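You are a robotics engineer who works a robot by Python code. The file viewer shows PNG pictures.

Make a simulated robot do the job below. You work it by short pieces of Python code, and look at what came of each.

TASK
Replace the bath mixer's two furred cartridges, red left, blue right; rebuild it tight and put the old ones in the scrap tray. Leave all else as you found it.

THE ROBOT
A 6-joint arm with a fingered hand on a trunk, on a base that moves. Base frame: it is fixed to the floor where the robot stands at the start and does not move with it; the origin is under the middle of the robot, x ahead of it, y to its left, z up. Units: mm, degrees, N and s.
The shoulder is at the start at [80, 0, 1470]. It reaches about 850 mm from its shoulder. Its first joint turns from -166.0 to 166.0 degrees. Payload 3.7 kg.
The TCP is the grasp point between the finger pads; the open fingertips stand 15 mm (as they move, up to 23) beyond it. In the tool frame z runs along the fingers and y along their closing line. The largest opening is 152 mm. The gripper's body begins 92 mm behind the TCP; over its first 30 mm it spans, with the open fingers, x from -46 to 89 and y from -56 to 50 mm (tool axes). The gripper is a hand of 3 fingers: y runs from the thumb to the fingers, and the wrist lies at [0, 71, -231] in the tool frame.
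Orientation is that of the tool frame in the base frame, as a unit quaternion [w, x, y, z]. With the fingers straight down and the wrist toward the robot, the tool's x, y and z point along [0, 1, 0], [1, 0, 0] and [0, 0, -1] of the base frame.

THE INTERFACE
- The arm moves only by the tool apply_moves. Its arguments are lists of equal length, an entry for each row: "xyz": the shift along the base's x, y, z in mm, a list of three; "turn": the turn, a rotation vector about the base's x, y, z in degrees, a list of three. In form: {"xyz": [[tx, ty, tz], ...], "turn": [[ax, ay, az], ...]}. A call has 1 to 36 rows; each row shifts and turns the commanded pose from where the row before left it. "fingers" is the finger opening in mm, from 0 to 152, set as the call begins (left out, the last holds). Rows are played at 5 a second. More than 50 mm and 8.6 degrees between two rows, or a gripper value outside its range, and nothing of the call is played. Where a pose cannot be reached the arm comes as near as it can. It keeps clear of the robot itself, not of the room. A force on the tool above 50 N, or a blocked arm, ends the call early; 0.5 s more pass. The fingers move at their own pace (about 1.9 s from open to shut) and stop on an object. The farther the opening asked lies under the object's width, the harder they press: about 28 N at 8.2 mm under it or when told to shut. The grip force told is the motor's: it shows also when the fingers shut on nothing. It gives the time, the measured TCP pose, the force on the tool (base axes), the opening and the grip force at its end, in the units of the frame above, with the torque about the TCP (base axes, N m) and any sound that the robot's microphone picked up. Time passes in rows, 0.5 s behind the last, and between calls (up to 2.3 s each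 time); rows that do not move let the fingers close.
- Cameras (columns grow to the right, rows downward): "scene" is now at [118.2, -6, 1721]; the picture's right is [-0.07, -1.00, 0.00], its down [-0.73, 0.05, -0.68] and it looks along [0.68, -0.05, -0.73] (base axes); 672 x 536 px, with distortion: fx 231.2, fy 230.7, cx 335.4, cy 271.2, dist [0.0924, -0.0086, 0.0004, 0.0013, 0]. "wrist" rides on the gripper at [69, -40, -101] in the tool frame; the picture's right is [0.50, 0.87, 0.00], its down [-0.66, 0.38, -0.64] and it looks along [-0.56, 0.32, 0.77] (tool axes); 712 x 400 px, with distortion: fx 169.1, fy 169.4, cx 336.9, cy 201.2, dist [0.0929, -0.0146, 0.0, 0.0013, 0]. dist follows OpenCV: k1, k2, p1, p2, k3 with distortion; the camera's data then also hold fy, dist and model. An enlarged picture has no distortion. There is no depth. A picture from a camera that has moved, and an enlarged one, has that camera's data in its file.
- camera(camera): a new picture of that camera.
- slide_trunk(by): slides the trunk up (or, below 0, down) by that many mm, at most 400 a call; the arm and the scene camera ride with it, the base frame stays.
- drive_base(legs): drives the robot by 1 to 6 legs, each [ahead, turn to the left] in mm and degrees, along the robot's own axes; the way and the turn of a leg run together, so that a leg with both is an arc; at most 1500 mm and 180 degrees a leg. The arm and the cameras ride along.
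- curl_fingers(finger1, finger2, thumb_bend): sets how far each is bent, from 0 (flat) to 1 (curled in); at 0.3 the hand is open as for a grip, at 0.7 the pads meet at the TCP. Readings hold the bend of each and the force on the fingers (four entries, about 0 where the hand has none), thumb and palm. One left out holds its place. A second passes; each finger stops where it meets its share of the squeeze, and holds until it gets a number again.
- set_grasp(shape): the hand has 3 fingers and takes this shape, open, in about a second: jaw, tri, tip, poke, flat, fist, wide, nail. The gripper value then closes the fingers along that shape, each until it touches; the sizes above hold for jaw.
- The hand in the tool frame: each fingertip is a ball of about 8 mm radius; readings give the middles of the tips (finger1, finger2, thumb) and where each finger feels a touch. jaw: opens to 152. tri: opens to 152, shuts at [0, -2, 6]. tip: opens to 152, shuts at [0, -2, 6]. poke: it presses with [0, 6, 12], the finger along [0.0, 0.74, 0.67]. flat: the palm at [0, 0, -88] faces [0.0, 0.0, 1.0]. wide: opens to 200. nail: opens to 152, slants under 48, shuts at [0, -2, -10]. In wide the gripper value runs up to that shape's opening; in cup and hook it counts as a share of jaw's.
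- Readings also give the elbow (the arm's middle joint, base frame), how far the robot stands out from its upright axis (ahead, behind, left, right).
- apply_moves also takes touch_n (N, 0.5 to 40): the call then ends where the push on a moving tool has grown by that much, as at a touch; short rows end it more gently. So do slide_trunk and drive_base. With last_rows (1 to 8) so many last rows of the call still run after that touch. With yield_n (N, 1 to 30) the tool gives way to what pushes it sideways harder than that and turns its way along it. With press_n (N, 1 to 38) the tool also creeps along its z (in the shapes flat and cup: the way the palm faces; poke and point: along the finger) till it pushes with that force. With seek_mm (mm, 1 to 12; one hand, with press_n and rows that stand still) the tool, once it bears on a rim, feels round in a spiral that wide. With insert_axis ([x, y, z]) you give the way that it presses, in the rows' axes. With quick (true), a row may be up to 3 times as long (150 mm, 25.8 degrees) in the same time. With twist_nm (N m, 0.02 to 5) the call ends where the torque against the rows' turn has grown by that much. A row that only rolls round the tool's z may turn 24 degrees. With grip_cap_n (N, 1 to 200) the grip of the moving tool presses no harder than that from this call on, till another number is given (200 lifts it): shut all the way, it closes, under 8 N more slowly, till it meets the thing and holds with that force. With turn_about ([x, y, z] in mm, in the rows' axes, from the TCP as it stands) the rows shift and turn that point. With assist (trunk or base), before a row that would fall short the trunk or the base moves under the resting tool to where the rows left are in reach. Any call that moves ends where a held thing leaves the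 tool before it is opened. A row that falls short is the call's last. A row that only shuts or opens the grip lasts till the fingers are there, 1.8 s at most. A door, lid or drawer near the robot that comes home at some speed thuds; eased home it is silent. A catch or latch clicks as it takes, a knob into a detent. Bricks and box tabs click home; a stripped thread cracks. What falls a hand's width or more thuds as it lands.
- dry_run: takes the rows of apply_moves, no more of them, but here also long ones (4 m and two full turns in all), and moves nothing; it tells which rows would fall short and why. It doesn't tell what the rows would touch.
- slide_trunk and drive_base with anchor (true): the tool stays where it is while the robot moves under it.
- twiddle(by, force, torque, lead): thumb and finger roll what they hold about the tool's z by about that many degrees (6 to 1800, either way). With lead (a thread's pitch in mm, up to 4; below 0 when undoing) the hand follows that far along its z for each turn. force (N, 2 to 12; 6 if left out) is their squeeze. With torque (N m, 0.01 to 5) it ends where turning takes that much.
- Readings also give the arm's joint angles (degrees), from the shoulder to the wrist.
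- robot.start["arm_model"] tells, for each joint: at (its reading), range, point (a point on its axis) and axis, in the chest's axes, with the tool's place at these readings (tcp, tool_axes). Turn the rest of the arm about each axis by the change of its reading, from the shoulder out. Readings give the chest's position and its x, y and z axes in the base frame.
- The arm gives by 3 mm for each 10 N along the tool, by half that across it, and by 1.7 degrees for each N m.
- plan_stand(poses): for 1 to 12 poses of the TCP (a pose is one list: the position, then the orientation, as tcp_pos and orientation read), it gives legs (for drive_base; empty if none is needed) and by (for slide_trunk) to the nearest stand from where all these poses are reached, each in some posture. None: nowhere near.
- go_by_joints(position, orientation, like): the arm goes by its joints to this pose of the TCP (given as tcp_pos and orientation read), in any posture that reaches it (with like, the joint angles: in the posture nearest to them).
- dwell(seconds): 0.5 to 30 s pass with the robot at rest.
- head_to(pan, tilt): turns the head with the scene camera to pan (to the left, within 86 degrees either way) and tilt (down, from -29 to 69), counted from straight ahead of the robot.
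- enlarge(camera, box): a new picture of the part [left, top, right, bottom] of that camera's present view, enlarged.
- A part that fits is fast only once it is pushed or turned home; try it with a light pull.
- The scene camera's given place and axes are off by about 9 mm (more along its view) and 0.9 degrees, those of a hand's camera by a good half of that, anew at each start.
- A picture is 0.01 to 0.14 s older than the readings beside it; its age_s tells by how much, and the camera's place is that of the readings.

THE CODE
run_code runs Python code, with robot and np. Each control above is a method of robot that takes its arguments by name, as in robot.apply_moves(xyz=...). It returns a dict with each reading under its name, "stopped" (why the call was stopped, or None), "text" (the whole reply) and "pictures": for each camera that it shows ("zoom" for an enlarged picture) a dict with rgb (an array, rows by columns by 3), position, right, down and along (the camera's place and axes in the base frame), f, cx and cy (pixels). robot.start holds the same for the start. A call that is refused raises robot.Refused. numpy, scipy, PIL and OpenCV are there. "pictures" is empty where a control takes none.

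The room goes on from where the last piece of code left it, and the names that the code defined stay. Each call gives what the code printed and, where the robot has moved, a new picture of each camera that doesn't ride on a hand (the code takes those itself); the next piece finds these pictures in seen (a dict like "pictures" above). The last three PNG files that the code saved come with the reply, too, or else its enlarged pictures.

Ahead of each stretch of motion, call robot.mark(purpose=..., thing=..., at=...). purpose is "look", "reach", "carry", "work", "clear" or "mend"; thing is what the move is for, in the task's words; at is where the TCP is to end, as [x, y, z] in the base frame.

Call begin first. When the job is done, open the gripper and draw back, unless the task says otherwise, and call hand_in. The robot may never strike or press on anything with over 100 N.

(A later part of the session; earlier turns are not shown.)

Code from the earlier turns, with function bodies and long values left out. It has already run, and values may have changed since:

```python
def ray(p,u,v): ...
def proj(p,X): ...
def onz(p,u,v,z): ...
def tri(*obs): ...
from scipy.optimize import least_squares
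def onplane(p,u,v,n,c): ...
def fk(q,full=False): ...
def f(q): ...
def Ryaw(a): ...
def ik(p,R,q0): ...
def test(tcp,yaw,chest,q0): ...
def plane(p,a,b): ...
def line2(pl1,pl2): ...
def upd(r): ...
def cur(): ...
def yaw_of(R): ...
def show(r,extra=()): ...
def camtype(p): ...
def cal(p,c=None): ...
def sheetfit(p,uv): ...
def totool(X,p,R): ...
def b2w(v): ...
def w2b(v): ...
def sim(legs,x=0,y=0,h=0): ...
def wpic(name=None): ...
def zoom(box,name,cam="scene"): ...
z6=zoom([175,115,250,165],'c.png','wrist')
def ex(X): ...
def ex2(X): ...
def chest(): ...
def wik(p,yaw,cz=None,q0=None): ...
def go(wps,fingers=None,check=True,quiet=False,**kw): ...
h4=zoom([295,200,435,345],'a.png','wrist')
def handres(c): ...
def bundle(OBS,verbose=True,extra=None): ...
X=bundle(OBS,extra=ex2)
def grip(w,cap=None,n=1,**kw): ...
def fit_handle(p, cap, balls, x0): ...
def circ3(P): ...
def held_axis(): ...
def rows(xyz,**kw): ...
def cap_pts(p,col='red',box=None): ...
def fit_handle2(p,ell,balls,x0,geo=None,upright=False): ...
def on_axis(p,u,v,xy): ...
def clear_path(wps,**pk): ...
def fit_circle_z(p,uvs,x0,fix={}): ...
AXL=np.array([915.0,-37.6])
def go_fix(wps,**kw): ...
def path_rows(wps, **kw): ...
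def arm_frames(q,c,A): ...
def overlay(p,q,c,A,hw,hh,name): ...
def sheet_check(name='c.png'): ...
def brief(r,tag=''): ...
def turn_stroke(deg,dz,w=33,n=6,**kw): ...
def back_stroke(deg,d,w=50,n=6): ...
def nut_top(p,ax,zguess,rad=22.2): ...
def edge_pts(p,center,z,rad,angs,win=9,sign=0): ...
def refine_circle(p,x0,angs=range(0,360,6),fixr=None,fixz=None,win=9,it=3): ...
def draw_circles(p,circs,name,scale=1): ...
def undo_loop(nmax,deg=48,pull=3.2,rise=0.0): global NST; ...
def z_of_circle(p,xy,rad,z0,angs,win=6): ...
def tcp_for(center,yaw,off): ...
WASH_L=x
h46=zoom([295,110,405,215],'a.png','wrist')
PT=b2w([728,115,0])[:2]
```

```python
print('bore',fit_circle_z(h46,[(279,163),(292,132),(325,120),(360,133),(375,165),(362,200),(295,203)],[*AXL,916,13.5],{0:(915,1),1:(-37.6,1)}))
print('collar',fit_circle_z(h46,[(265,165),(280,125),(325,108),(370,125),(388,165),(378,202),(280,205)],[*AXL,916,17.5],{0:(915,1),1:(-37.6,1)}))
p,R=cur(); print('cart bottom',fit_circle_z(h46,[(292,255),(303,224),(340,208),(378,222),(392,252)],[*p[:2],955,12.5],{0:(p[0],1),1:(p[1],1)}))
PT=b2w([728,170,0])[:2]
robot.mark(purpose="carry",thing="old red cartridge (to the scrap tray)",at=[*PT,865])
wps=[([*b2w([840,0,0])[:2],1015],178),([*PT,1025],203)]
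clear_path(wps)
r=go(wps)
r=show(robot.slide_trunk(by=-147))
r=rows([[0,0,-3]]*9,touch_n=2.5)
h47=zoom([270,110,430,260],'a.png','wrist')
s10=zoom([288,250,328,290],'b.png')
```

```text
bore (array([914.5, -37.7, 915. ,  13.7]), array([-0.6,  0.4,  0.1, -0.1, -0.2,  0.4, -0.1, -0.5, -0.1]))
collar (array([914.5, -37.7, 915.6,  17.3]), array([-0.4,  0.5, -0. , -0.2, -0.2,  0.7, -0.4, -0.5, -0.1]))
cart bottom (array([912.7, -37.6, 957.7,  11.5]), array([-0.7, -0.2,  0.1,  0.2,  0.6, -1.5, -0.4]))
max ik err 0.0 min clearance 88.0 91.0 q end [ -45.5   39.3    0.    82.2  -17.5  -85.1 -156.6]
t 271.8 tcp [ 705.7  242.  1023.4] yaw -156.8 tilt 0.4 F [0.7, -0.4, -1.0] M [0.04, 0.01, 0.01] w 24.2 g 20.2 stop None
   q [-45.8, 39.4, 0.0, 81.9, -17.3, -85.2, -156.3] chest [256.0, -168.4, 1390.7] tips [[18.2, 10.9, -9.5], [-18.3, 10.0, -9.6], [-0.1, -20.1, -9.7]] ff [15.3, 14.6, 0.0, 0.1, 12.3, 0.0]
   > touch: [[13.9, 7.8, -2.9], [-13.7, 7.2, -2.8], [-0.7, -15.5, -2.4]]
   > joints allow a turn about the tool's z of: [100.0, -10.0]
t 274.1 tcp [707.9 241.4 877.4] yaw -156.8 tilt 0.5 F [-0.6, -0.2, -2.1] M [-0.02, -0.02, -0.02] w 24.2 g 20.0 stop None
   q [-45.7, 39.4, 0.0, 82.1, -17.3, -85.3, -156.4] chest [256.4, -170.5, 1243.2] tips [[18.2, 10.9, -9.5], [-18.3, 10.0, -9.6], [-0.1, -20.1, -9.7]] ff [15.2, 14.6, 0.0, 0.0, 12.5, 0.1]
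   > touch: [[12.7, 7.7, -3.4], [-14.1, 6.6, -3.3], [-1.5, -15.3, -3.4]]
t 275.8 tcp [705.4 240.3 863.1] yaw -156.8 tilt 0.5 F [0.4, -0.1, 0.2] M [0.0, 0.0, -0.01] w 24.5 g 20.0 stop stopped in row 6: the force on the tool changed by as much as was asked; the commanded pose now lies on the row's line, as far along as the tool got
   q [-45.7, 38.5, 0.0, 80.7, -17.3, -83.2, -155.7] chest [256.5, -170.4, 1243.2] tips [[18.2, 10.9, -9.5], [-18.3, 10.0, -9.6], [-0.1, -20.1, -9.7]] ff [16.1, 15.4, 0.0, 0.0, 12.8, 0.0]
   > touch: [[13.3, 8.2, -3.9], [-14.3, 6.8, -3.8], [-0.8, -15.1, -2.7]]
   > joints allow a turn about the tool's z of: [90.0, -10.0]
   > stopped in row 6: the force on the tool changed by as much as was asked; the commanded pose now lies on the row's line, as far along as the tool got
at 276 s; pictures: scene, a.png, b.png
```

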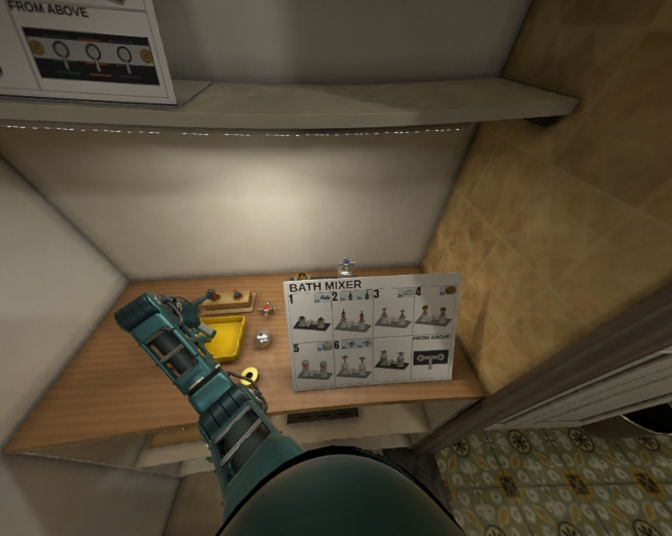

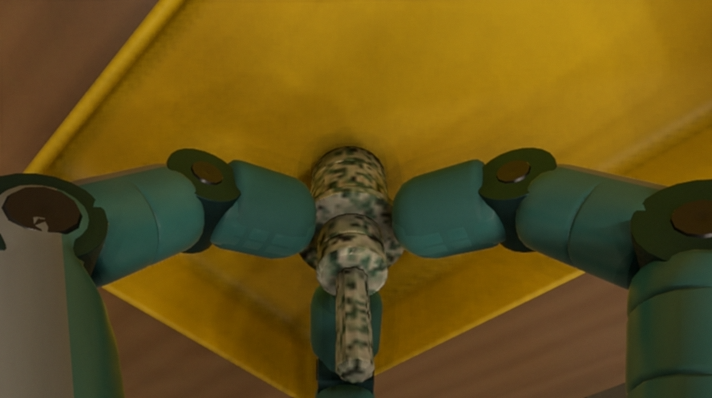

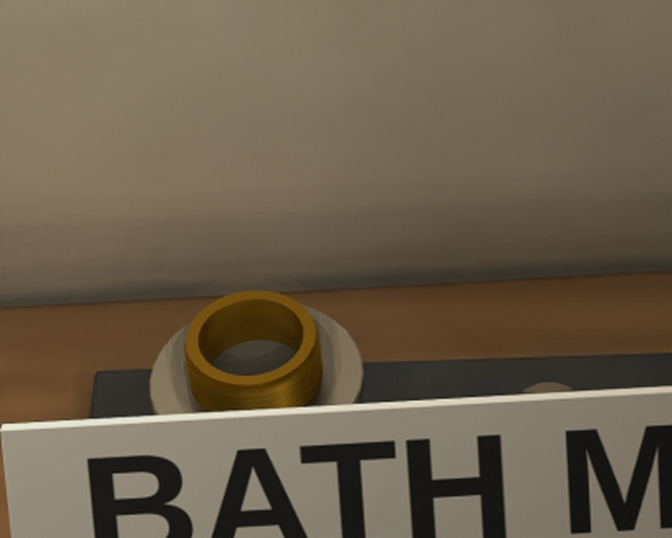

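```python
p0=cur()[0]
robot.mark(purpose="clear",thing="old red cartridge",at=[p0[0],p0[1],925])
r=grip(42,n=1)
RC=X['redtop'][:2].copy()
robot.mark(purpose="reach",thing="new red cartridge",at=[*RC,872])
wps=[([p0[0],p0[1],915],203),([*(0.6*p0[:2]+0.4*RC),940],203),([*RC,932],203),([*RC,900],203)]
clear_path(wps)
r=go(wps,step=34)
h48=zoom([295,130,405,235],'a.png','wrist')
W7=wpic('b.png')
```

```text
t 277.2 tcp [705.4 240.4 862.9] yaw -156.8 tilt 0.5 F [0.1, -0.4, 0.2] M [-0.02, 0.03, -0.01] w 40.7 g 0.3 stop None
   q [-45.7, 38.5, 0.0, 80.7, -17.3, -83.2, -155.7] chest [256.5, -170.4, 1243.2] tips [[25.3, 15.0, -9.9], [-24.6, 15.4, -10.3], [0.6, -29.3, -9.8]] ff [0.1, 0.1, 0.1, 0.0, 0.0, 0.0]
   > mean force: [0.01, -0.11, 0.18]
   > joints allow a turn about the tool's z of: [90.0, -10.0]
max ik err 0.0 min clearance 158.0 156.0 q end [ -34.9   63.4    0.    36.2  -12.5  -61.4 -160.7]
t 279.5 tcp [849.1 241.6 902.5] yaw -157.0 tilt 0.3 F [-0.3, 0.4, 0.7] M [-0.01, -0.02, 0.03] w 41.1 g 0.2 stop None
   q [-34.9, 63.5, 0.0, 36.6, -12.5, -61.8, -160.9] chest [256.6, -170.5, 1243.2] tips [[25.3, 15.0, -9.9], [-24.6, 15.4, -10.3], [0.6, -29.3, -9.8]] ff [0.0, 0.1, 0.0, 0.0, 0.1, 0.0]
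   > joints allow a turn about the tool's z of: [20.0, -10.0]
at 279 s; pictures: scene, a.png, b.png
```

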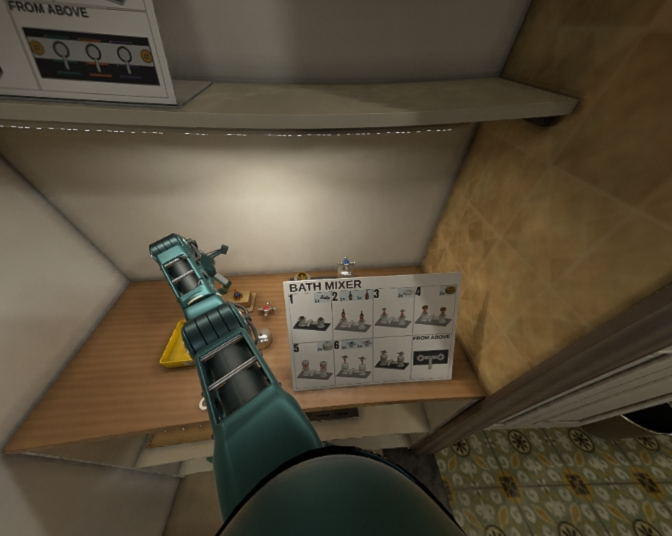

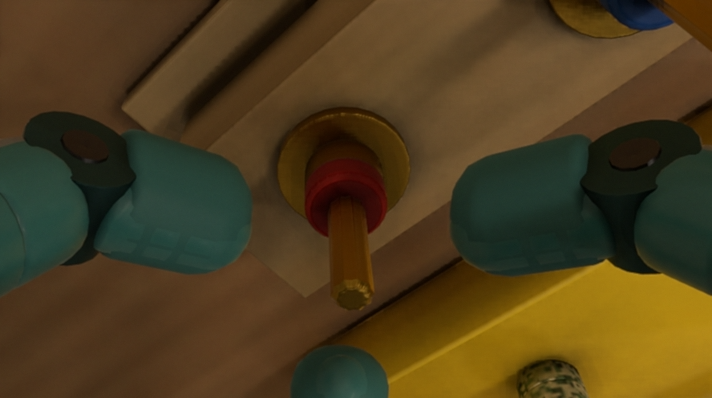

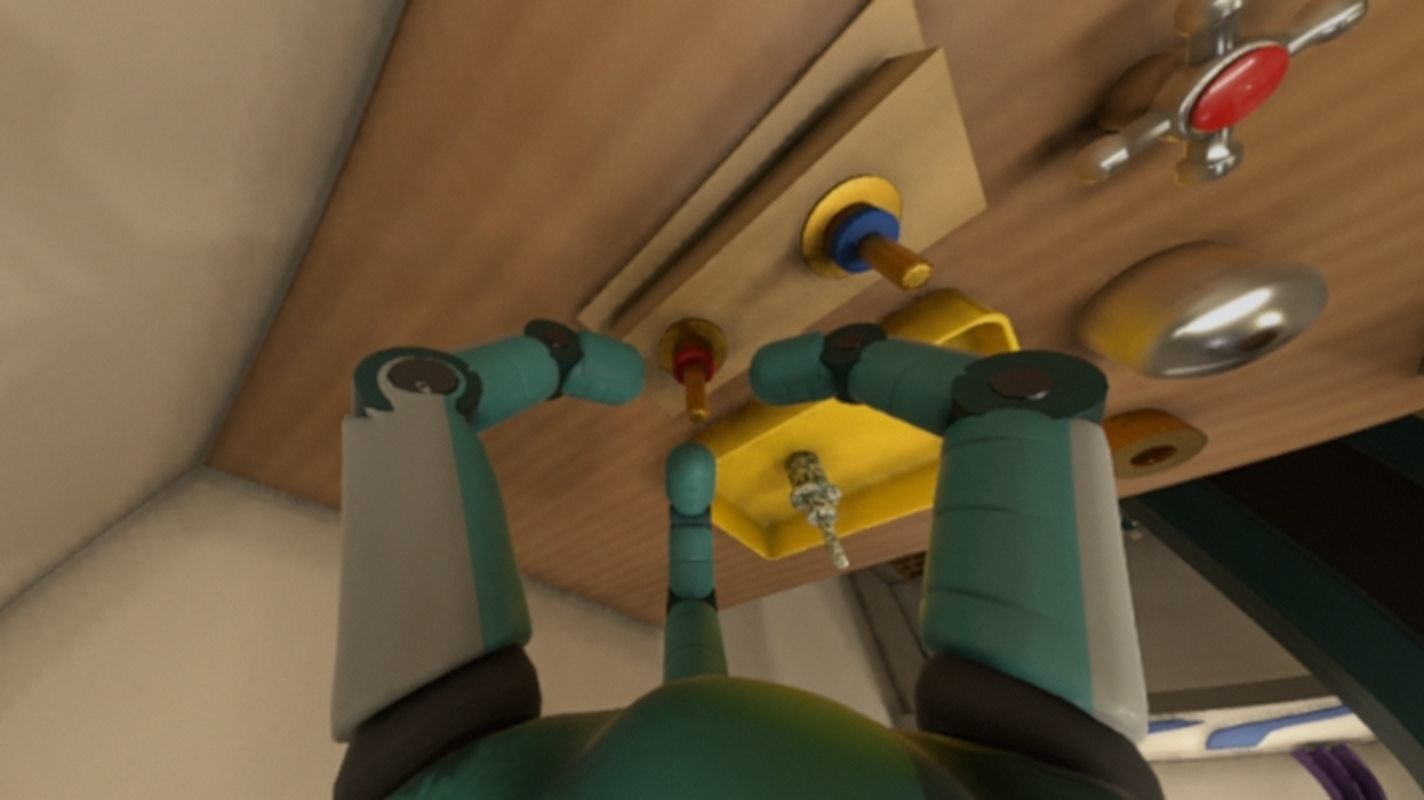

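```python
x,q=refine_circle(h48,[*RC,871,15.7],fixr=15.7,win=8); print(x,q)
print(fit_circle_z(h48,[(306,205),(315,180),(345,170),(378,182),(387,207),(370,235),(325,235)],[*RC,885,9],{3:(9,3)}), on_axis(cal(h48),353,294,x[:2]))
print(tri((cal(h48),353,294),(cal(z6),241,277),(cal(h4),253,201)))
print(wik([*RC,872],195))
```

```text
[848.7 239.9 870.7  15.7] 0.69
(array([850.6, 238.6, 887.9,   9. ]), array([-0.4,  0.4,  0. , -0.2, -0.3,  0.4, -0.2, -0. ])) [848.6 239.8 913.4]
(array([848.5, 240.7, 913.6]), [0.9, 0.8, 0.5])
(array([ -35.9,   66.4,    0. ,   23.3,  -20.3,  -54.5, -147.4]), np.float64(0.0), 164, 163)
at 279 s; pictures: none, as the robot has not moved
```

```python
RC=np.array([848.7,240.2])
r=go([([*RC,886],196),([*RC,873],196)],step=12,astep=5,fingers=34)
r=grip(10,cap=12,n=3)
print(held_axis())
h49=zoom([295,150,405,255],'a.png','wrist')
```

```text
t 280.9 tcp [849.6 241.5 871.4] yaw -164.2 tilt 0.1 F [0.0, 0.5, 0.0] M [-0.02, 0.01, 0.01] w 32.7 g 0.1 stop None
   q [-35.7, 65.8, 0.0, 24.9, -19.4, -54.9, -149.0] chest [256.5, -170.4, 1243.2] tips [[21.8, 12.1, -10.1], [-21.5, 12.1, -10.0], [0.3, -25.3, -9.9]] ff [0.0, 0.1, 0.0, 0.0, 0.0, 0.1]
   > joints allow a turn about the tool's z of: [0.0, -10.0]
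t 282.6 tcp [849.  242.6 871. ] yaw -164.2 tilt 0.0 F [0.3, 0.0, 0.7] M [-0.02, -0.01, -0.01] w 16.3 g 12.1 stop None
   q [-35.7, 65.7, 0.0, 24.9, -19.4, -54.9, -149.0] chest [256.6, -170.4, 1243.2] tips [[13.9, 7.2, -10.8], [-11.8, 7.0, -10.3], [-0.1, -15.1, -11.5]] ff [8.4, 8.5, 0.0, 0.0, 6.8, 0.1]
   > mean force: [-0.08, 0.02, 0.08]
   > touch: [[7.8, 3.7, -9.2], [-8.2, 3.8, -8.6], [0.4, -8.9, -11.0]]
   > joints allow a turn about the tool's z of: [0.0, -10.0]
(array([849.6, 241.6, 881.9]), array([ 1.1, -0.3]), np.float64(14.835663479278036))
at 283 s; pictures: scene, a.png
```

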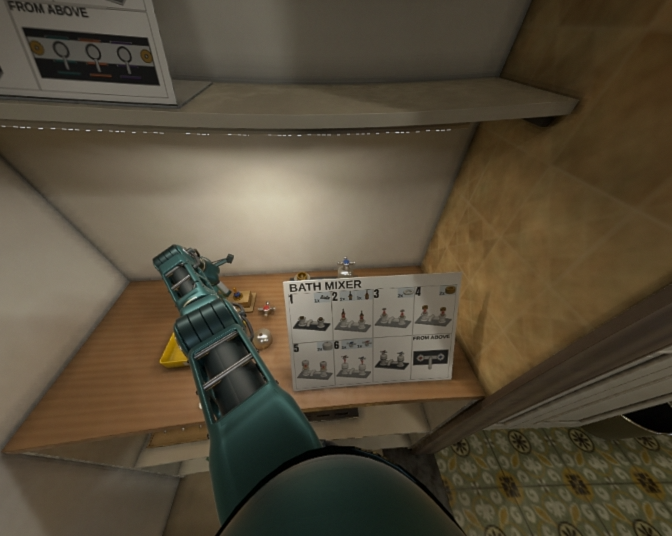

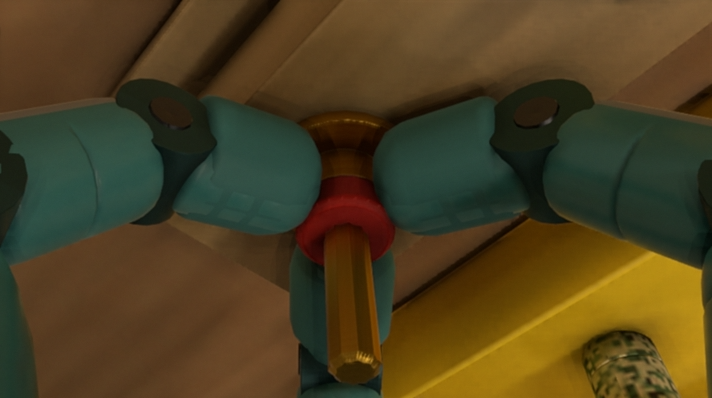

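```python
robot.mark(purpose="carry",thing="new red cartridge (into the left, hot tap)",at=[*AXL,919])
r=rows([[0,0,3],[0,0,5],[0,0,8],[0,0,10],[0,0,10]],grip_cap_n=24)
h50=zoom([295,120,405,255],'a.png','wrist')
```

```text
t 284.2 tcp [848.6 241.2 907.2] yaw -164.2 tilt 0.1 F [0.9, -0.4, -0.1] M [0.0, 0.02, 0.02] w 15.6 g 18.3 stop None
   q [-35.7, 64.6, 0.0, 35.1, -17.7, -63.5, -152.2] chest [256.7, -170.3, 1243.2] tips [[13.9, 7.2, -10.8], [-11.8, 7.0, -10.3], [-0.1, -15.1, -11.5]] ff [14.0, 13.8, 0.0, 0.0, 13.7, 0.1]
   > touch: [[8.1, 4.3, -6.7], [-7.4, 4.1, -7.4], [0.2, -8.8, -9.0]]
   > joints allow a turn about the tool's z of: [10.0, -10.0]
at 284 s; pictures: scene, a.png
```

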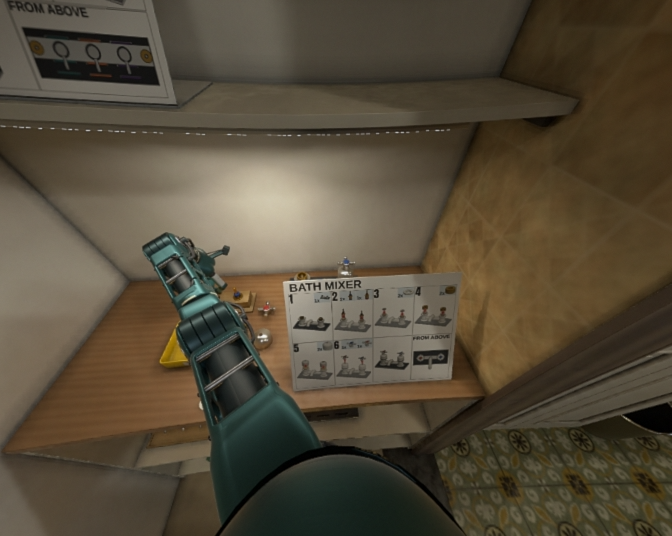

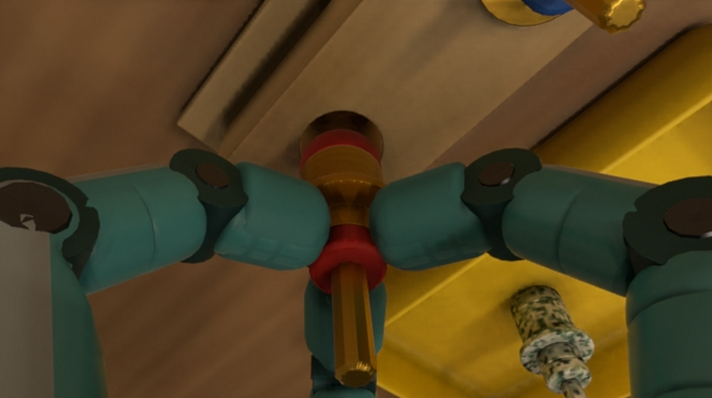

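```python
r=show(robot.slide_trunk(by=147))
off=held_axis()[1]; T=tcp_for(AXL,158,off); print(T)
wps=[([*b2w([880,-20,0])[:2],1025],176),([*T,990],159),([*T,960],158)]
clear_path(wps)
r=go(wps)
h51=zoom([305,125,390,245],'a.png','wrist')
print(held_axis())
```

```text
t 286.5 tcp [ 848.8  241.3 1053.5] yaw -164.2 tilt 0.0 F [-0.5, 0.0, -0.8] M [-0.02, -0.03, -0.01] w 15.6 g 18.2 stop None
   q [-35.7, 64.8, 0.0, 34.6, -17.8, -63.2, -152.1] chest [256.5, -169.7, 1389.9] tips [[13.9, 7.2, -10.8], [-11.8, 7.0, -10.3], [-0.1, -15.1, -11.5]] ff [14.0, 13.7, 0.1, 0.0, 13.5, 0.1]
   > touch: [[8.4, 4.4, -7.3], [-7.6, 4.5, -6.4], [0.2, -9.6, -8.4]]
[915.1 -36.5]
max ik err 0.0 min clearance 75.0 84.0 q end [ -11.4   46.5    0.    53.3  -25.5  -68.6 -138.7]
t 288.8 tcp [915.9 -35.9 960.1] yaw 157.8 tilt 0.3 F [0.2, 0.1, -1.5] M [-0.02, -0.01, -0.01] w 15.5 g 17.5 stop None
   q [-11.5, 47.1, 0.0, 52.2, -25.6, -68.5, -138.5] chest [256.3, -169.7, 1389.9] tips [[11.7, 7.1, -10.7], [-11.8, 7.0, -10.3], [-0.1, -15.1, -11.5]] ff [13.6, 13.0, 0.1, 0.0, 12.6, 0.1]
   > touch: [[7.8, 4.3, -7.4], [-7.7, 4.3, -6.8], [0.3, -10.0, -9.5]]
   > joints allow a turn about the tool's z of: [30.0, -20.0]
(array([916.8, -36.2, 970.9]), array([-0. , -0.9]), np.float64(14.191706347805617))
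at 289 s; pictures: scene, a.png
```

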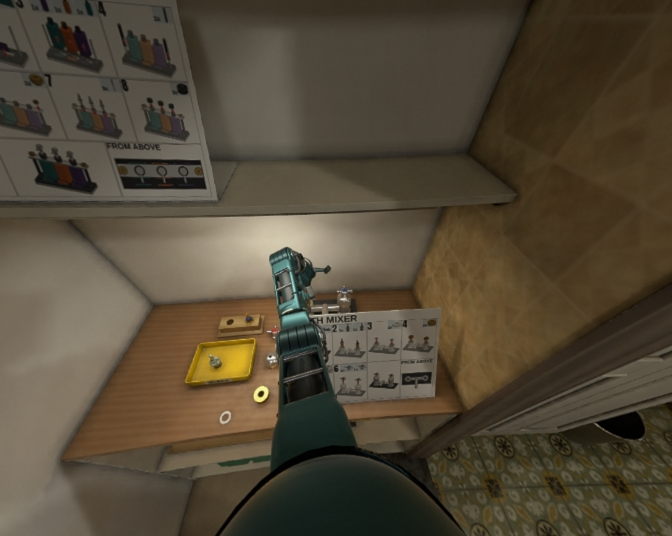

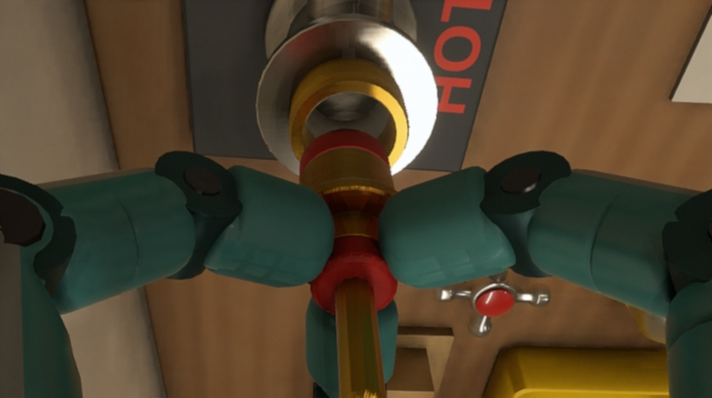

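```python
c1,_=refine_circle(h51,[*AXL,916,17.3],fixz=916,fixr=17.3,win=7); print('collar',c1,_)
c2,_=refine_circle(h51,[*AXL,916,13.7],fixz=916,win=6,angs=range(160,380,5)); print('bore',c2,_)
p,R=cur()
c3,_=refine_circle(h51,[916.5,-36,p[2]-33,12],fixz=p[2]-33,win=7,angs=range(195,365,4)); print('foot',c3,_)
c4,_=refine_circle(h51,[916.5,-36,p[2]+14,9],fixr=9,win=7,angs=range(0,360,5)); print('neck top',c4,_)
print(fit_circle_z(h51,[(300,165),(312,140),(345,128),(378,140),(391,168)],[*p[:2],927,12.5],{2:(p[2]-33,3)}))
draw_circles(h51,[c1,c2,c3,c4],'a.png',2)
```

```text
collar [914.4 -36.1 916.   17.3] 0.46
bore [915.2 -37.  916.   13.5] 0.82
foot [915.7 -35.5 927.1  12.2] 0.44
neck top [918.9 -47.1 986.8   9. ] 0.46
(array([915.8, -32.5, 927.1,  12.6]), array([-0.1,  0.2, -0. , -0.1,  0.1,  0. ]))
at 289 s; pictures: a.png
```

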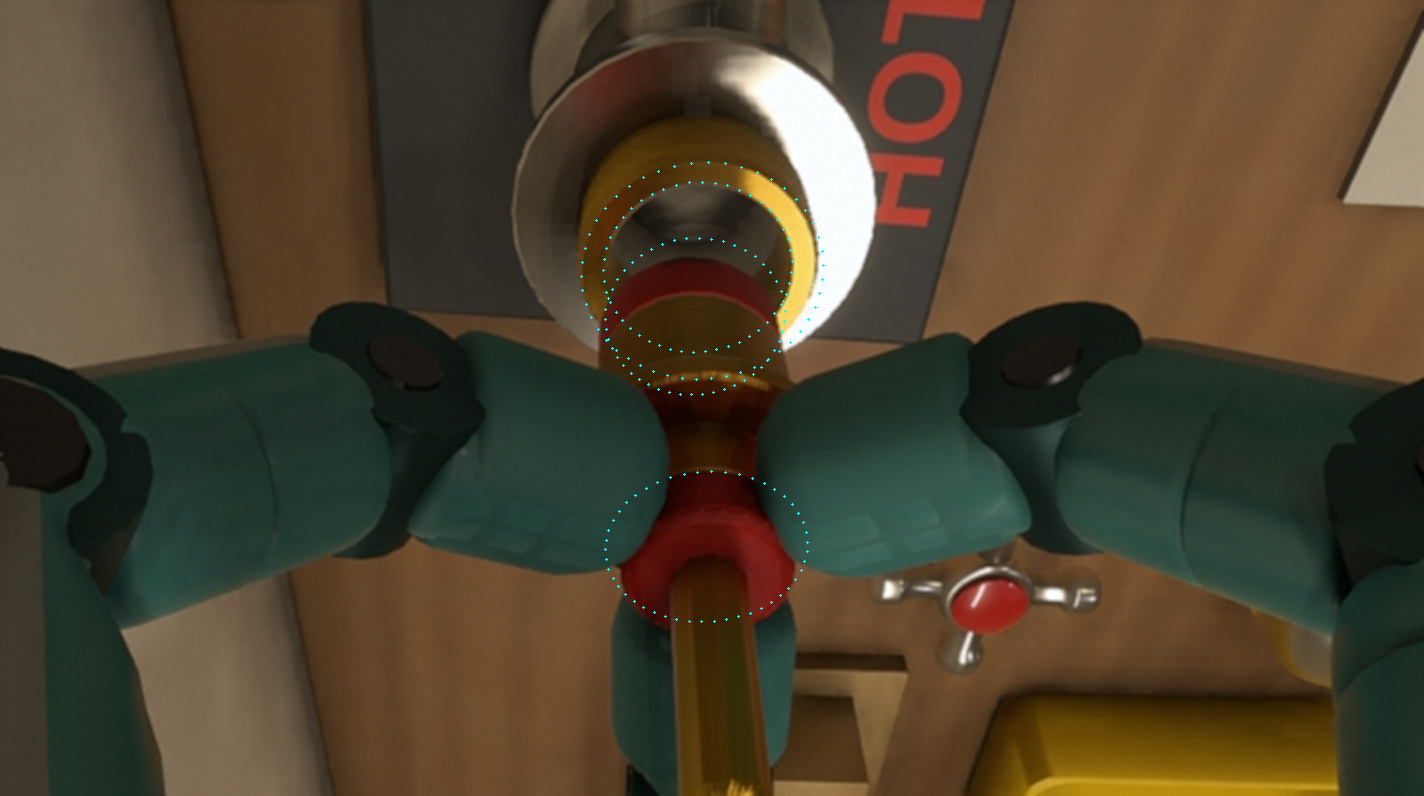

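```python
def toolpose_of(pic):
    # tool pose implied by a wrist picture's nominal camera data
    A=np.stack([pic['right'],pic['down'],pic['along']],1); U,_,Vt=np.linalg.svd(A); A=U@Vt
    R=A@CT[1].T; return np.array(pic['position'])-R@CT[0],R
p,R=cur(); A=np.stack([h51['right'],h51['down'],h51['along']],1); CT=(R.T@(np.array(h51['position'])-p),R.T@A); print(CT[0])
def fit_tool(pic,uvs,ztool=None,rad=None,x0=None):
    p,R=toolpose_of(pic); c=cal(pic); n=R[:,2]
    def f(q):
        P=np.array([totool(onplane(c,u,v,n,p@n+q[2]),p,R) for u,v in uvs])
        return np.r_[np.linalg.norm(P[:,:2]-q[:2],axis=1)-q[3],[(q[2]-ztool)*10] if ztool is not None else [],[(q[3]-rad)*10] if rad else []]
    s=least_squares(f,x0 if x0 is not None else [0,0,ztool or 0,rad or 10]); return s.x.round(1),s.fun.round(1)
print('foot h50',fit_tool(h50,[(300,162),(311,139),(342,128),(372,139),(383,163)],30.8,12.5))
print('foot h51',fit_tool(h51,[(300,165),(312,140),(345,128),(378,140),(391,168)],30.8,12.5))
print('ring h50',fit_tool(h50,[(309,267),(320,245),(348,238),(376,246),(387,268),(378,287),(320,287)],-14,9))
print('ring h51',fit_tool(h51,[(310,287),(322,262),(353,253),(385,263),(397,288),(387,308),(322,308)],-14,9))
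print('rack hole h50',fit_tool(h50,[(300,145),(312,120),(342,110),(373,121),(384,146)],907.2-868.3,13.5))
print('bore h51',fit_tool(h51,[(303,128),(316,102),(350,91),(384,102),(396,128)],960.1-915.6,13.6))
```

```text
[  67.6  -39.8 -102.7]
foot h50 (array([-1.8,  1. , 30.8, 12.5]), array([ 0. ,  0.2, -0.1, -0. ,  0.2, -0. ,  0. ]))
foot h51 (array([-2.2,  0.6, 30.8, 12.5]), array([-0.2,  0.2,  0. , -0.1, -0. ,  0. , -0. ]))
ring h50 (array([ -2.3,   1.6, -14. ,   9. ]), array([ 0.3,  0.7,  0.2,  0.1,  0.2,  0.9,  0.3, -0. ,  0.3]))
ring h51 (array([ -2.9,   1.7, -14. ,   9. ]), array([ 0.2,  0.6,  0.3,  0. ,  0.2,  0.9,  0.3, -0. ,  0.3]))
rack hole h50 (array([-1. ,  0.9, 38.9, 13.5]), array([-0.3,  0.2, -0.1, -0. , -0.2,  0. , -0. ]))
bore h51 (array([ 1.2,  0.3, 44.5, 13.6]), array([-0.2,  0.3, -0.2,  0.2, -0.2,  0. , -0. ]))
at 289 s; pictures: none, as the robot has not moved
```

```python
robot.mark(purpose="work",thing="new red cartridge (seat it in the bore)",at=[*AXL,918.5])
r=rows([[-0.8,-1.3,-2],[-0.5,-1.0,-3]]+[[0,0,-4.5]]*9,touch_n=4)
h52=zoom([295,150,405,255],'a.png','wrist')
```

```text
t 291.9 tcp [914.  -38.7 918.2] yaw 158.0 tilt 0.2 F [2.3, 0.4, 0.6] M [0.01, 0.0, 0.01] w 15.5 g 17.7 stop stopped in row 11: the force on the tool changed by as much as was asked; the commanded pose now lies on the row's line, as far along as the tool got
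   q [-11.3, 46.5, 0.0, 44.3, -27.4, -60.6, -134.5] chest [256.7, -169.9, 1389.9] tips [[11.7, 7.1, -10.7], [-11.8, 7.0, -10.3], [-0.1, -15.1, -11.5]] ff [14.1, 13.7, 0.1, 0.0, 13.2, 0.0]
   > touch: [[8.3, 2.9, -7.0], [-9.0, 2.9, -7.3], [0.4, -9.4, -9.1]]
   > joints allow a turn about the tool's z of: [20.0, -20.0]
   > stopped in row 11: the force on the tool changed by as much as was asked; the commanded pose now lies on the row's line, as far along as the tool got
at 292 s; pictures: scene, a.png
```

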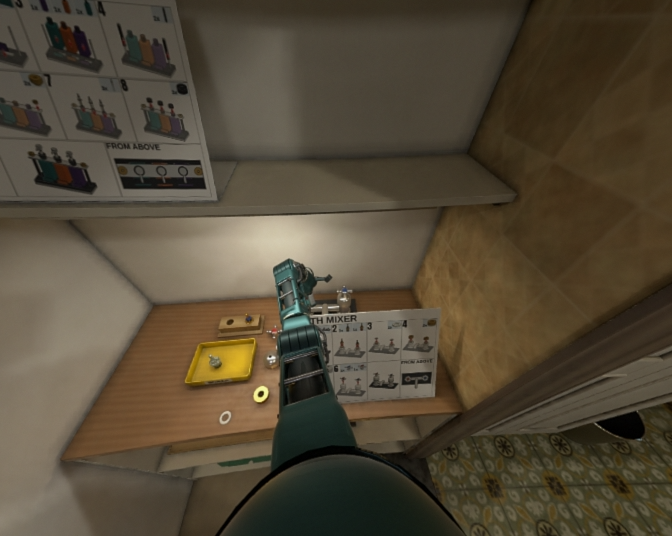

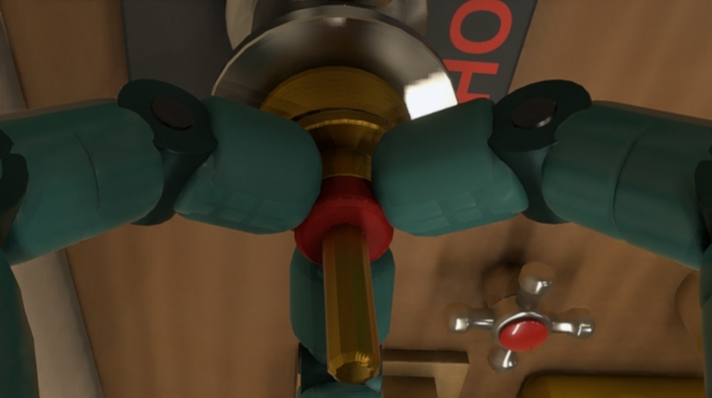

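```python
r=rows([[0.5,0,-1.5],[0.3,0,-1.5],[0,0,-1],[0,0,0],[0,0,0]])
robot.mark(purpose="clear",thing="new red cartridge",at=[*AXL,975])
r=rows([[0,0,3],[0,0,0],[0,0,6],[0,0,12]],fingers=42)
h53=zoom([295,130,405,235],'a.png','wrist')
print(refine_circle(h53,[*AXL,918,15.7],fixr=15.7,win=6), refine_circle(h53,[*AXL,899,27.5],fixr=27.5,win=8))
```

```text
t 292.9 tcp [914.2 -38.7 917.7] yaw 158.1 tilt 0.2 F [-1.0, 0.0, 7.2] M [0.03, 0.08, -0.01] w 15.7 g 18.4 stop None
   q [-11.2, 47.1, 0.0, 42.7, -27.6, -59.7, -134.0] chest [254.5, -170.9, 1390.4] tips [[11.7, 7.1, -10.7], [-11.8, 7.0, -10.3], [-0.1, -15.1, -11.5]] ff [16.3, 15.5, 0.1, 0.0, 13.9, 0.0]
   > mean force: [-0.45, 0.01, 7.03]
   > touch: [[7.7, 3.2, -6.5], [-7.7, 2.8, -6.0], [0.1, -9.5, -8.8]]
   > joints allow a turn about the tool's z of: [20.0, -20.0]
t 294.3 tcp [912.9 -39.  935.2] yaw 158.1 tilt 0.2 F [-1.1, 0.3, 0.1] M [0.02, 0.02, 0.01] w 39.2 g 0.0 stop None
   q [-11.3, 46.0, 0.0, 48.8, -26.4, -64.3, -136.6] chest [257.7, -170.0, 1390.0] tips [[25.1, 13.8, -9.5], [-24.8, 13.6, -9.7], [-0.1, -28.9, -10.0]] ff [0.0, 0.0, 0.0, 0.1, 0.0, 0.0]
   > joints allow a turn about the tool's z of: [30.0, -20.0]
(array([913.8, -37.2, 917.4,  15.7]), 0.67) (array([914.9, -37.6, 900.9,  27.5]), 0.73)
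at 294 s; pictures: scene, a.png
```

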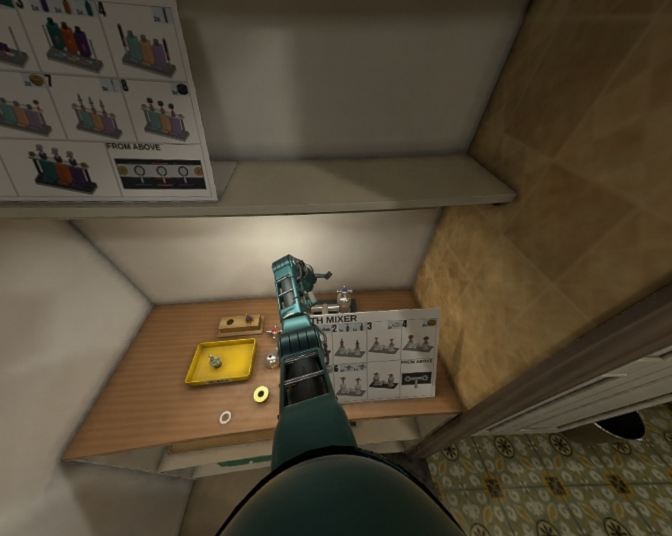

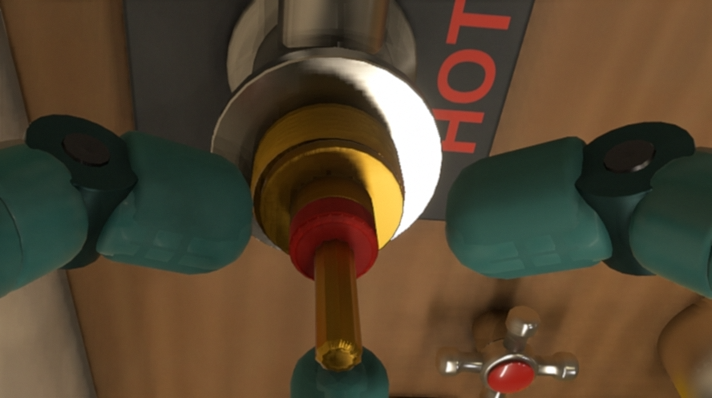

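```python
WL=WASH_L[:2]
robot.mark(purpose="reach",thing="left washer",at=[*WL,826])
p0=cur()[0]
wps=[([p0[0],p0[1],970],158),([*b2w([850,-35,0])[:2],982],170),([*b2w([720,30,0])[:2],950],188),([*WL,880],205),([*WL,842],205)]
clear_path(wps)
r=go(wps,fingers=44)
h54=zoom([295,130,405,235],'a.png','wrist')
x,q=refine_circle(h54,[*WL,833,15.8],fixr=15.8,win=12); print(x,q,held_axis())
```

```text
max ik err 0.0 min clearance 61.0 78.0 q end [ -57.1    5.7    0.    96.   -24.5  -69.8 -140.8]
t 297.7 tcp [557.5 161.3 842.6] yaw -155.0 tilt 0.2 F [0.9, 0.0, 0.9] M [-0.03, 0.0, -0.01] w 42.9 g 0.0 stop None
   q [-56.6, 5.7, 0.0, 95.8, -24.1, -69.2, -141.2] chest [257.6, -169.8, 1390.0] tips [[26.2, 15.2, -10.1], [-25.3, 14.5, -10.7], [0.2, -29.6, -9.8]] ff [0.0, 0.0, 0.1, 0.0, 0.0, 0.1]
   > joints allow a turn about the tool's z of: [80.0, -20.0]
[555.7 162.7 833.6  15.8] 1.0 (array([557.7, 160.6, 852.8]), array([0.7, 0.1]), np.float64(29.686488537055265))
at 298 s; pictures: scene, a.png
```

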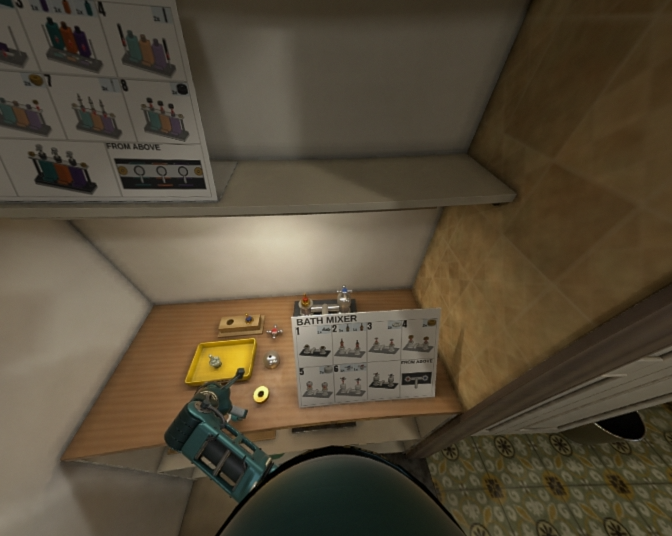

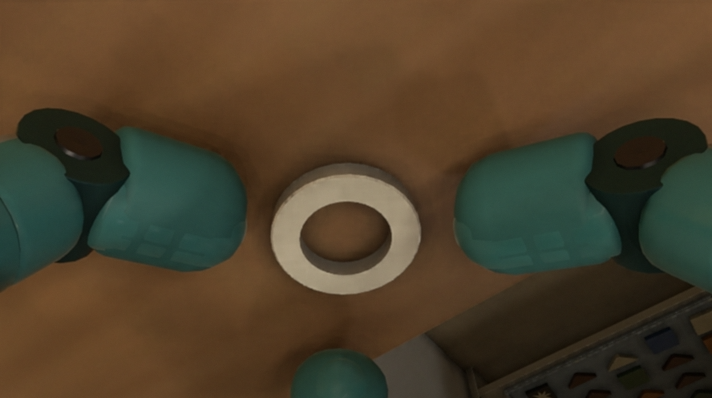

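```python
r=rows([[-1.0,0.8,-6],[-0.7,0.6,-6]],quiet=True)
r=rows([[0,0,0]]*6,press_n=3)
r=rows([[0,0,0]]*5,fingers=20,grip_cap_n=5,press_n=3)
h55=zoom([295,150,405,235],'a.png','wrist')
robot.mark(purpose="carry",thing="left washer (onto the new red cartridge)",at=[*AXL,915])
r=rows([[0,0,4],[0,0,8],[0,0,8]])
h56=zoom([295,150,405,235],'b.png','wrist')
```

```text
t 300.1 tcp [555.  163.6 829.2] yaw -155.0 tilt 0.3 F [-0.2, -0.5, 2.5] M [-0.02, 0.05, 0.01] w 43.6 g 0.0 stop None
   q [-57.1, 5.8, 0.0, 92.7, -25.0, -66.6, -139.3] chest [257.4, -170.3, 1390.0] tips [[26.2, 15.2, -10.1], [-25.3, 14.5, -10.7], [0.2, -29.6, -9.8]] ff [2.0, 1.3, 0.1, 0.0, 0.1, 0.0]
   > mean force: [-0.09, -0.17, 2.03]
   > touch: [[21.8, 12.8, -1.4], [-20.3, 14.4, -2.4], -]
   > joints allow a turn about the tool's z of: [90.0, -20.0]
t 301.5 tcp [554.2 163.5 826.8] yaw -154.9 tilt 0.6 F [-0.4, -0.9, 3.2] M [0.01, 0.0, -0.05] w 28.6 g 5.0 stop None
   q [-57.1, 5.8, 0.0, 92.6, -25.0, -66.3, -139.2] chest [257.4, -170.3, 1390.0] tips [[18.9, 10.6, -12.0], [-17.5, 9.5, -12.1], [0.3, -21.6, -11.0]] ff [3.3, 3.1, 0.1, 0.0, 3.4, 0.1]
   > mean force: [-0.02, 0.0, 1.36]
   > touch: [[13.0, 8.2, -7.5], [-12.8, 6.4, -6.8], [-0.2, -15.5, -7.5]]
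   > joints allow a turn about the tool's z of: [90.0, -20.0]
t 302.5 tcp [555.7 164.  847. ] yaw -154.9 tilt 0.5 F [0.1, -0.3, -0.1] M [0.03, 0.03, 0.03] w 27.7 g 5.4 stop None
   q [-57.1, 5.8, 0.0, 96.7, -24.3, -70.2, -141.1] chest [257.7, -169.9, 1390.0] tips [[18.3, 10.2, -11.0], [-17.8, 9.6, -11.3], [0.6, -20.8, -11.1]] ff [2.4, 2.5, 0.0, 0.1, 2.2, 0.0]
   > touch: [[11.9, 8.0, -3.7], [-13.8, 4.8, -5.1], [0.9, -15.6, -3.6]]
   > joints allow a turn about the tool's z of: [80.0, -20.0]
at 302 s; pictures: scene, a.png, b.png
```

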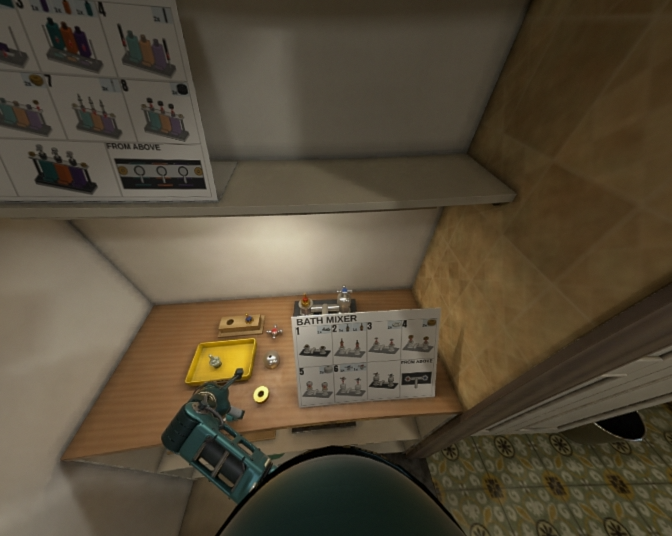

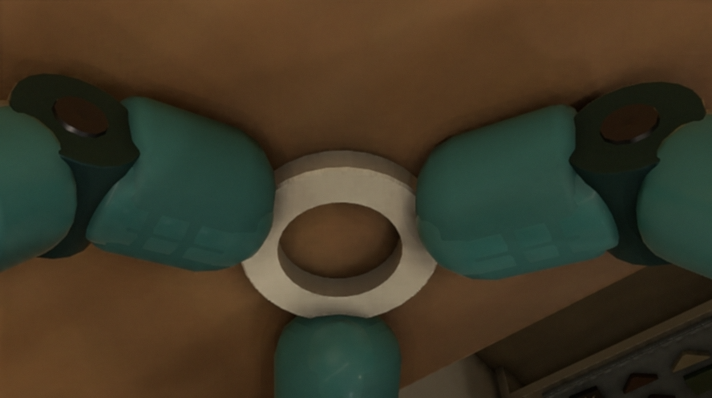

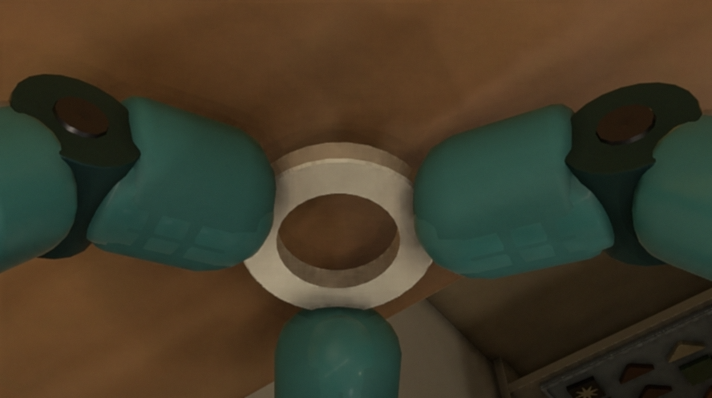

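```python
off=held_axis()[1]; T=tcp_for([914.5,-37.4],158,off); print(T,off)
p0=cur()[0]
wps=[([p0[0],p0[1],880],205),([*b2w([720,30,0])[:2],955],188),([*b2w([850,-35,0])[:2],985],170),([*T,980],159),([*T,968],158)]
clear_path(wps)
r=go(wps,step=36)
d=np.r_[np.array([914.5,-37.4])-held_axis()[0][:2],0]
r=rows([d*0.6+[0,0,-5],d*0.4+[0,0,-9],[0,0,-10],[0,0,-8]])
h57=zoom([305,150,390,245],'a.png','wrist')
print(held_axis())
```

```text
[914.5 -37. ] [ 0.4 -0.1]
max ik err 0.0 min clearance 78.0 85.0 q end [ -11.4   46.2    0.    55.7  -25.2  -70.5 -139.7]
t 306.1 tcp [913.6 -38.9 966.2] yaw 158.0 tilt 0.0 F [0.6, -0.3, 0.1] M [0.01, -0.02, 0.03] w 27.0 g 5.0 stop None
   q [-11.1, 46.1, 0.0, 55.5, -25.0, -70.2, -139.8] chest [257.5, -169.5, 1390.0] tips [[17.7, 9.8, -11.1], [-16.9, 10.0, -10.9], [0.6, -20.8, -11.1]] ff [2.7, 2.8, 0.0, 0.0, 2.4, 0.0]
   > touch: [[12.9, 7.1, -3.5], [-14.3, 5.0, -3.5], [0.8, -15.9, -3.8]]
   > joints allow a turn about the tool's z of: [40.0, -20.0]
t 307.5 tcp [914.1 -35.4 935.5] yaw 158.1 tilt 0.0 F [-0.3, 0.8, -0.8] M [0.01, 0.05, -0.02] w 27.2 g 5.0 stop None
   q [-11.5, 46.5, 0.0, 47.8, -26.5, -63.8, -136.1] chest [257.7, -170.0, 1390.0] tips [[17.7, 9.8, -11.1], [-16.9, 10.0, -10.9], [0.6, -20.8, -11.1]] ff [2.8, 2.8, 0.0, 0.1, 2.3, 0.0]
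   > touch: [[11.7, 6.7, -4.3], [-13.4, 5.4, -3.1], [1.0, -15.4, -4.0]]
   > joints allow a turn about the tool's z of: [20.0, -20.0]
(array([914.5, -35.9, 946.5]), array([ 0.3, -0.6]), np.float64(20.225225281401478))
at 307 s; pictures: scene, a.png
```

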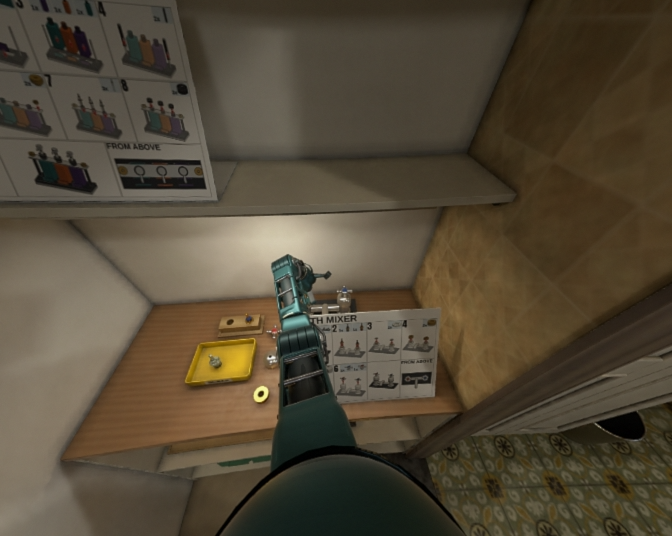

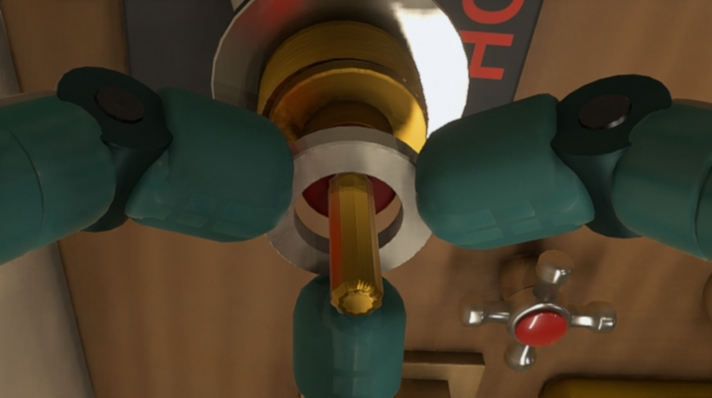

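```python
print('washer hole',fit_tool(h57,[(295,210),(308,184),(350,172),(390,186),(404,213),(390,238),(310,238)],None,9.9,[0,0,-5,9.9]))
print('washer hole ref (flat on bench fit)',fit_circle_z(h54,[(300,235),(313,211),(345,202),(378,211),(391,235),(378,263),(345,274),(313,263)],[*WL,833,10],{2:(833.6,5)}))
print('washer hole z',fit_tool(h57,[(295,210),(308,184),(350,172),(390,186),(404,213),(390,238),(310,238)],-4.5,None))
print('flange',fit_tool(h57,[(272,115),(290,85),(342,66),(395,85),(420,125)],935.5-918,15.7))
print('body flange',fit_tool(h57,[(211,85),(228,35),(262,0),(430,5),(458,45),(469,90)],935.5-899.5,27.5))
p,R=toolpose_of(h57); print('stem tip',totool(onz(cal(h57),357,300,p[2]+24),p,R))
print('neck top',fit_tool(h57,[(301,190),(312,208),(330,218),(378,212),(394,194)],935.5-930,None))
```

```text
washer hole (array([-4.6,  2.6,  0. ,  9.9]), array([ 0.2,  0.4, -0.3, -0.3,  0.3,  0.1, -0.4, -0. ]))
washer hole ref (flat on bench fit) (array([555.5, 162.7, 833.6,   9.6]), array([-0. ,  0.3, -0.2,  0. , -0.1,  0.1,  0. , -0.2,  0. ]))
washer hole z (array([-1.5,  0.4, -4.5,  9.5]), array([ 0.2,  0.4, -0.3, -0.2,  0.3,  0.1, -0.4, -0. ]))
flange (array([-0.6, -0.6, 17.5, 15.7]), array([-0.7,  0.2,  0.4, -0.3, -0.3,  0. , -0.1]))
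body flange (array([-1.7, -0.2, 36. , 27.5]), array([ 0.8,  0.1, -0.2,  0. , -0.1,  0.9, -0. ,  0.2]))
stem tip [ -2.5   1.7 -24. ]
neck top (array([-2.2,  1.1,  5.5,  9.1]), array([ 0., -0., -0.,  0., -0., -0.]))
at 307 s; pictures: none, as the robot has not moved
```

```python
robot.mark(purpose="work",thing="left washer (seat it on the flange)",at=[*AXL,917])
r=rows([[0,-0.3,-3]]*2+[[0,0,-3]]*5,touch_n=2)
h58=zoom([305,150,390,245],'a.png','wrist')
```

```text
t 308.4 tcp [914.7 -35.3 933.4] yaw 158.0 tilt 0.0 F [0.5, -0.7, 0.1] M [0.01, 0.01, 0.0] w 27.4 g 5.4 stop stopped in row 2: the force on the tool changed by as much as was asked; the commanded pose now lies on the row's line, as far along as the tool got
   q [-11.4, 46.5, 0.0, 47.6, -26.6, -63.5, -136.0] chest [257.8, -169.9, 1390.0] tips [[17.1, 10.0, -11.9], [-16.9, 10.0, -10.9], [-0.2, -21.5, -10.6]] ff [2.9, 2.9, 0.0, 0.1, 2.8, 0.0]
   > touch: [[13.3, 7.0, -4.3], [-13.5, 6.1, -4.3], [0.8, -16.2, -3.6]]
   > joints allow a turn about the tool's z of: [20.0, -20.0]
   > stopped in row 2: the force on the tool changed by as much as was asked; the commanded pose now lies on the row's line, as far along as the tool got
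at 308 s; pictures: scene, a.png
```

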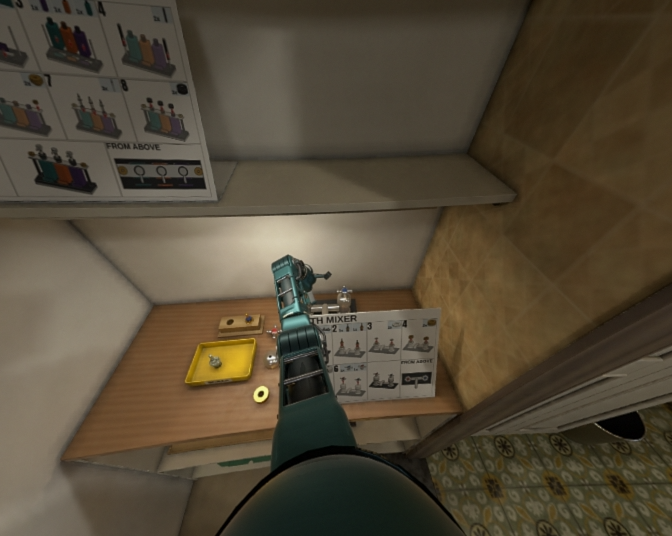

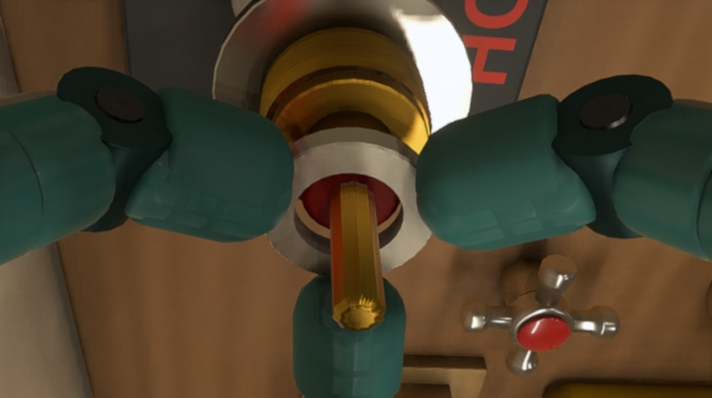

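```python
r=rows([[0,-0.6,0],[0,-0.6,0],[0,-0.5,0],[0,-0.3,0],[0,0,0],[0,0,0],[0,0,0],[0,0,0]],press_n=2)
h59=zoom([305,150,390,245],'a.png','wrist')
```

```text
t 310.4 tcp [913.5 -39.3 926.6] yaw 158.0 tilt 0.0 F [-0.2, -0.2, 0.0] M [0.01, -0.02, 0.01] w 27.4 g 4.8 stop None
   q [-11.2, 46.5, 0.0, 46.0, -26.8, -62.1, -135.4] chest [257.7, -170.0, 1390.0] tips [[17.1, 10.1, -11.0], [-16.9, 10.0, -10.9], [0.0, -21.1, -10.7]] ff [2.2, 2.8, 0.0, 0.1, 2.7, 0.0]
   > mean force: [0.22, 0.22, -0.31]
   > touch: [[12.9, 7.0, -4.0], [-13.2, 6.4, -4.0], [1.1, -15.7, -4.4]]
   > joints allow a turn about the tool's z of: [20.0, -20.0]
at 310 s; pictures: scene, a.png
```

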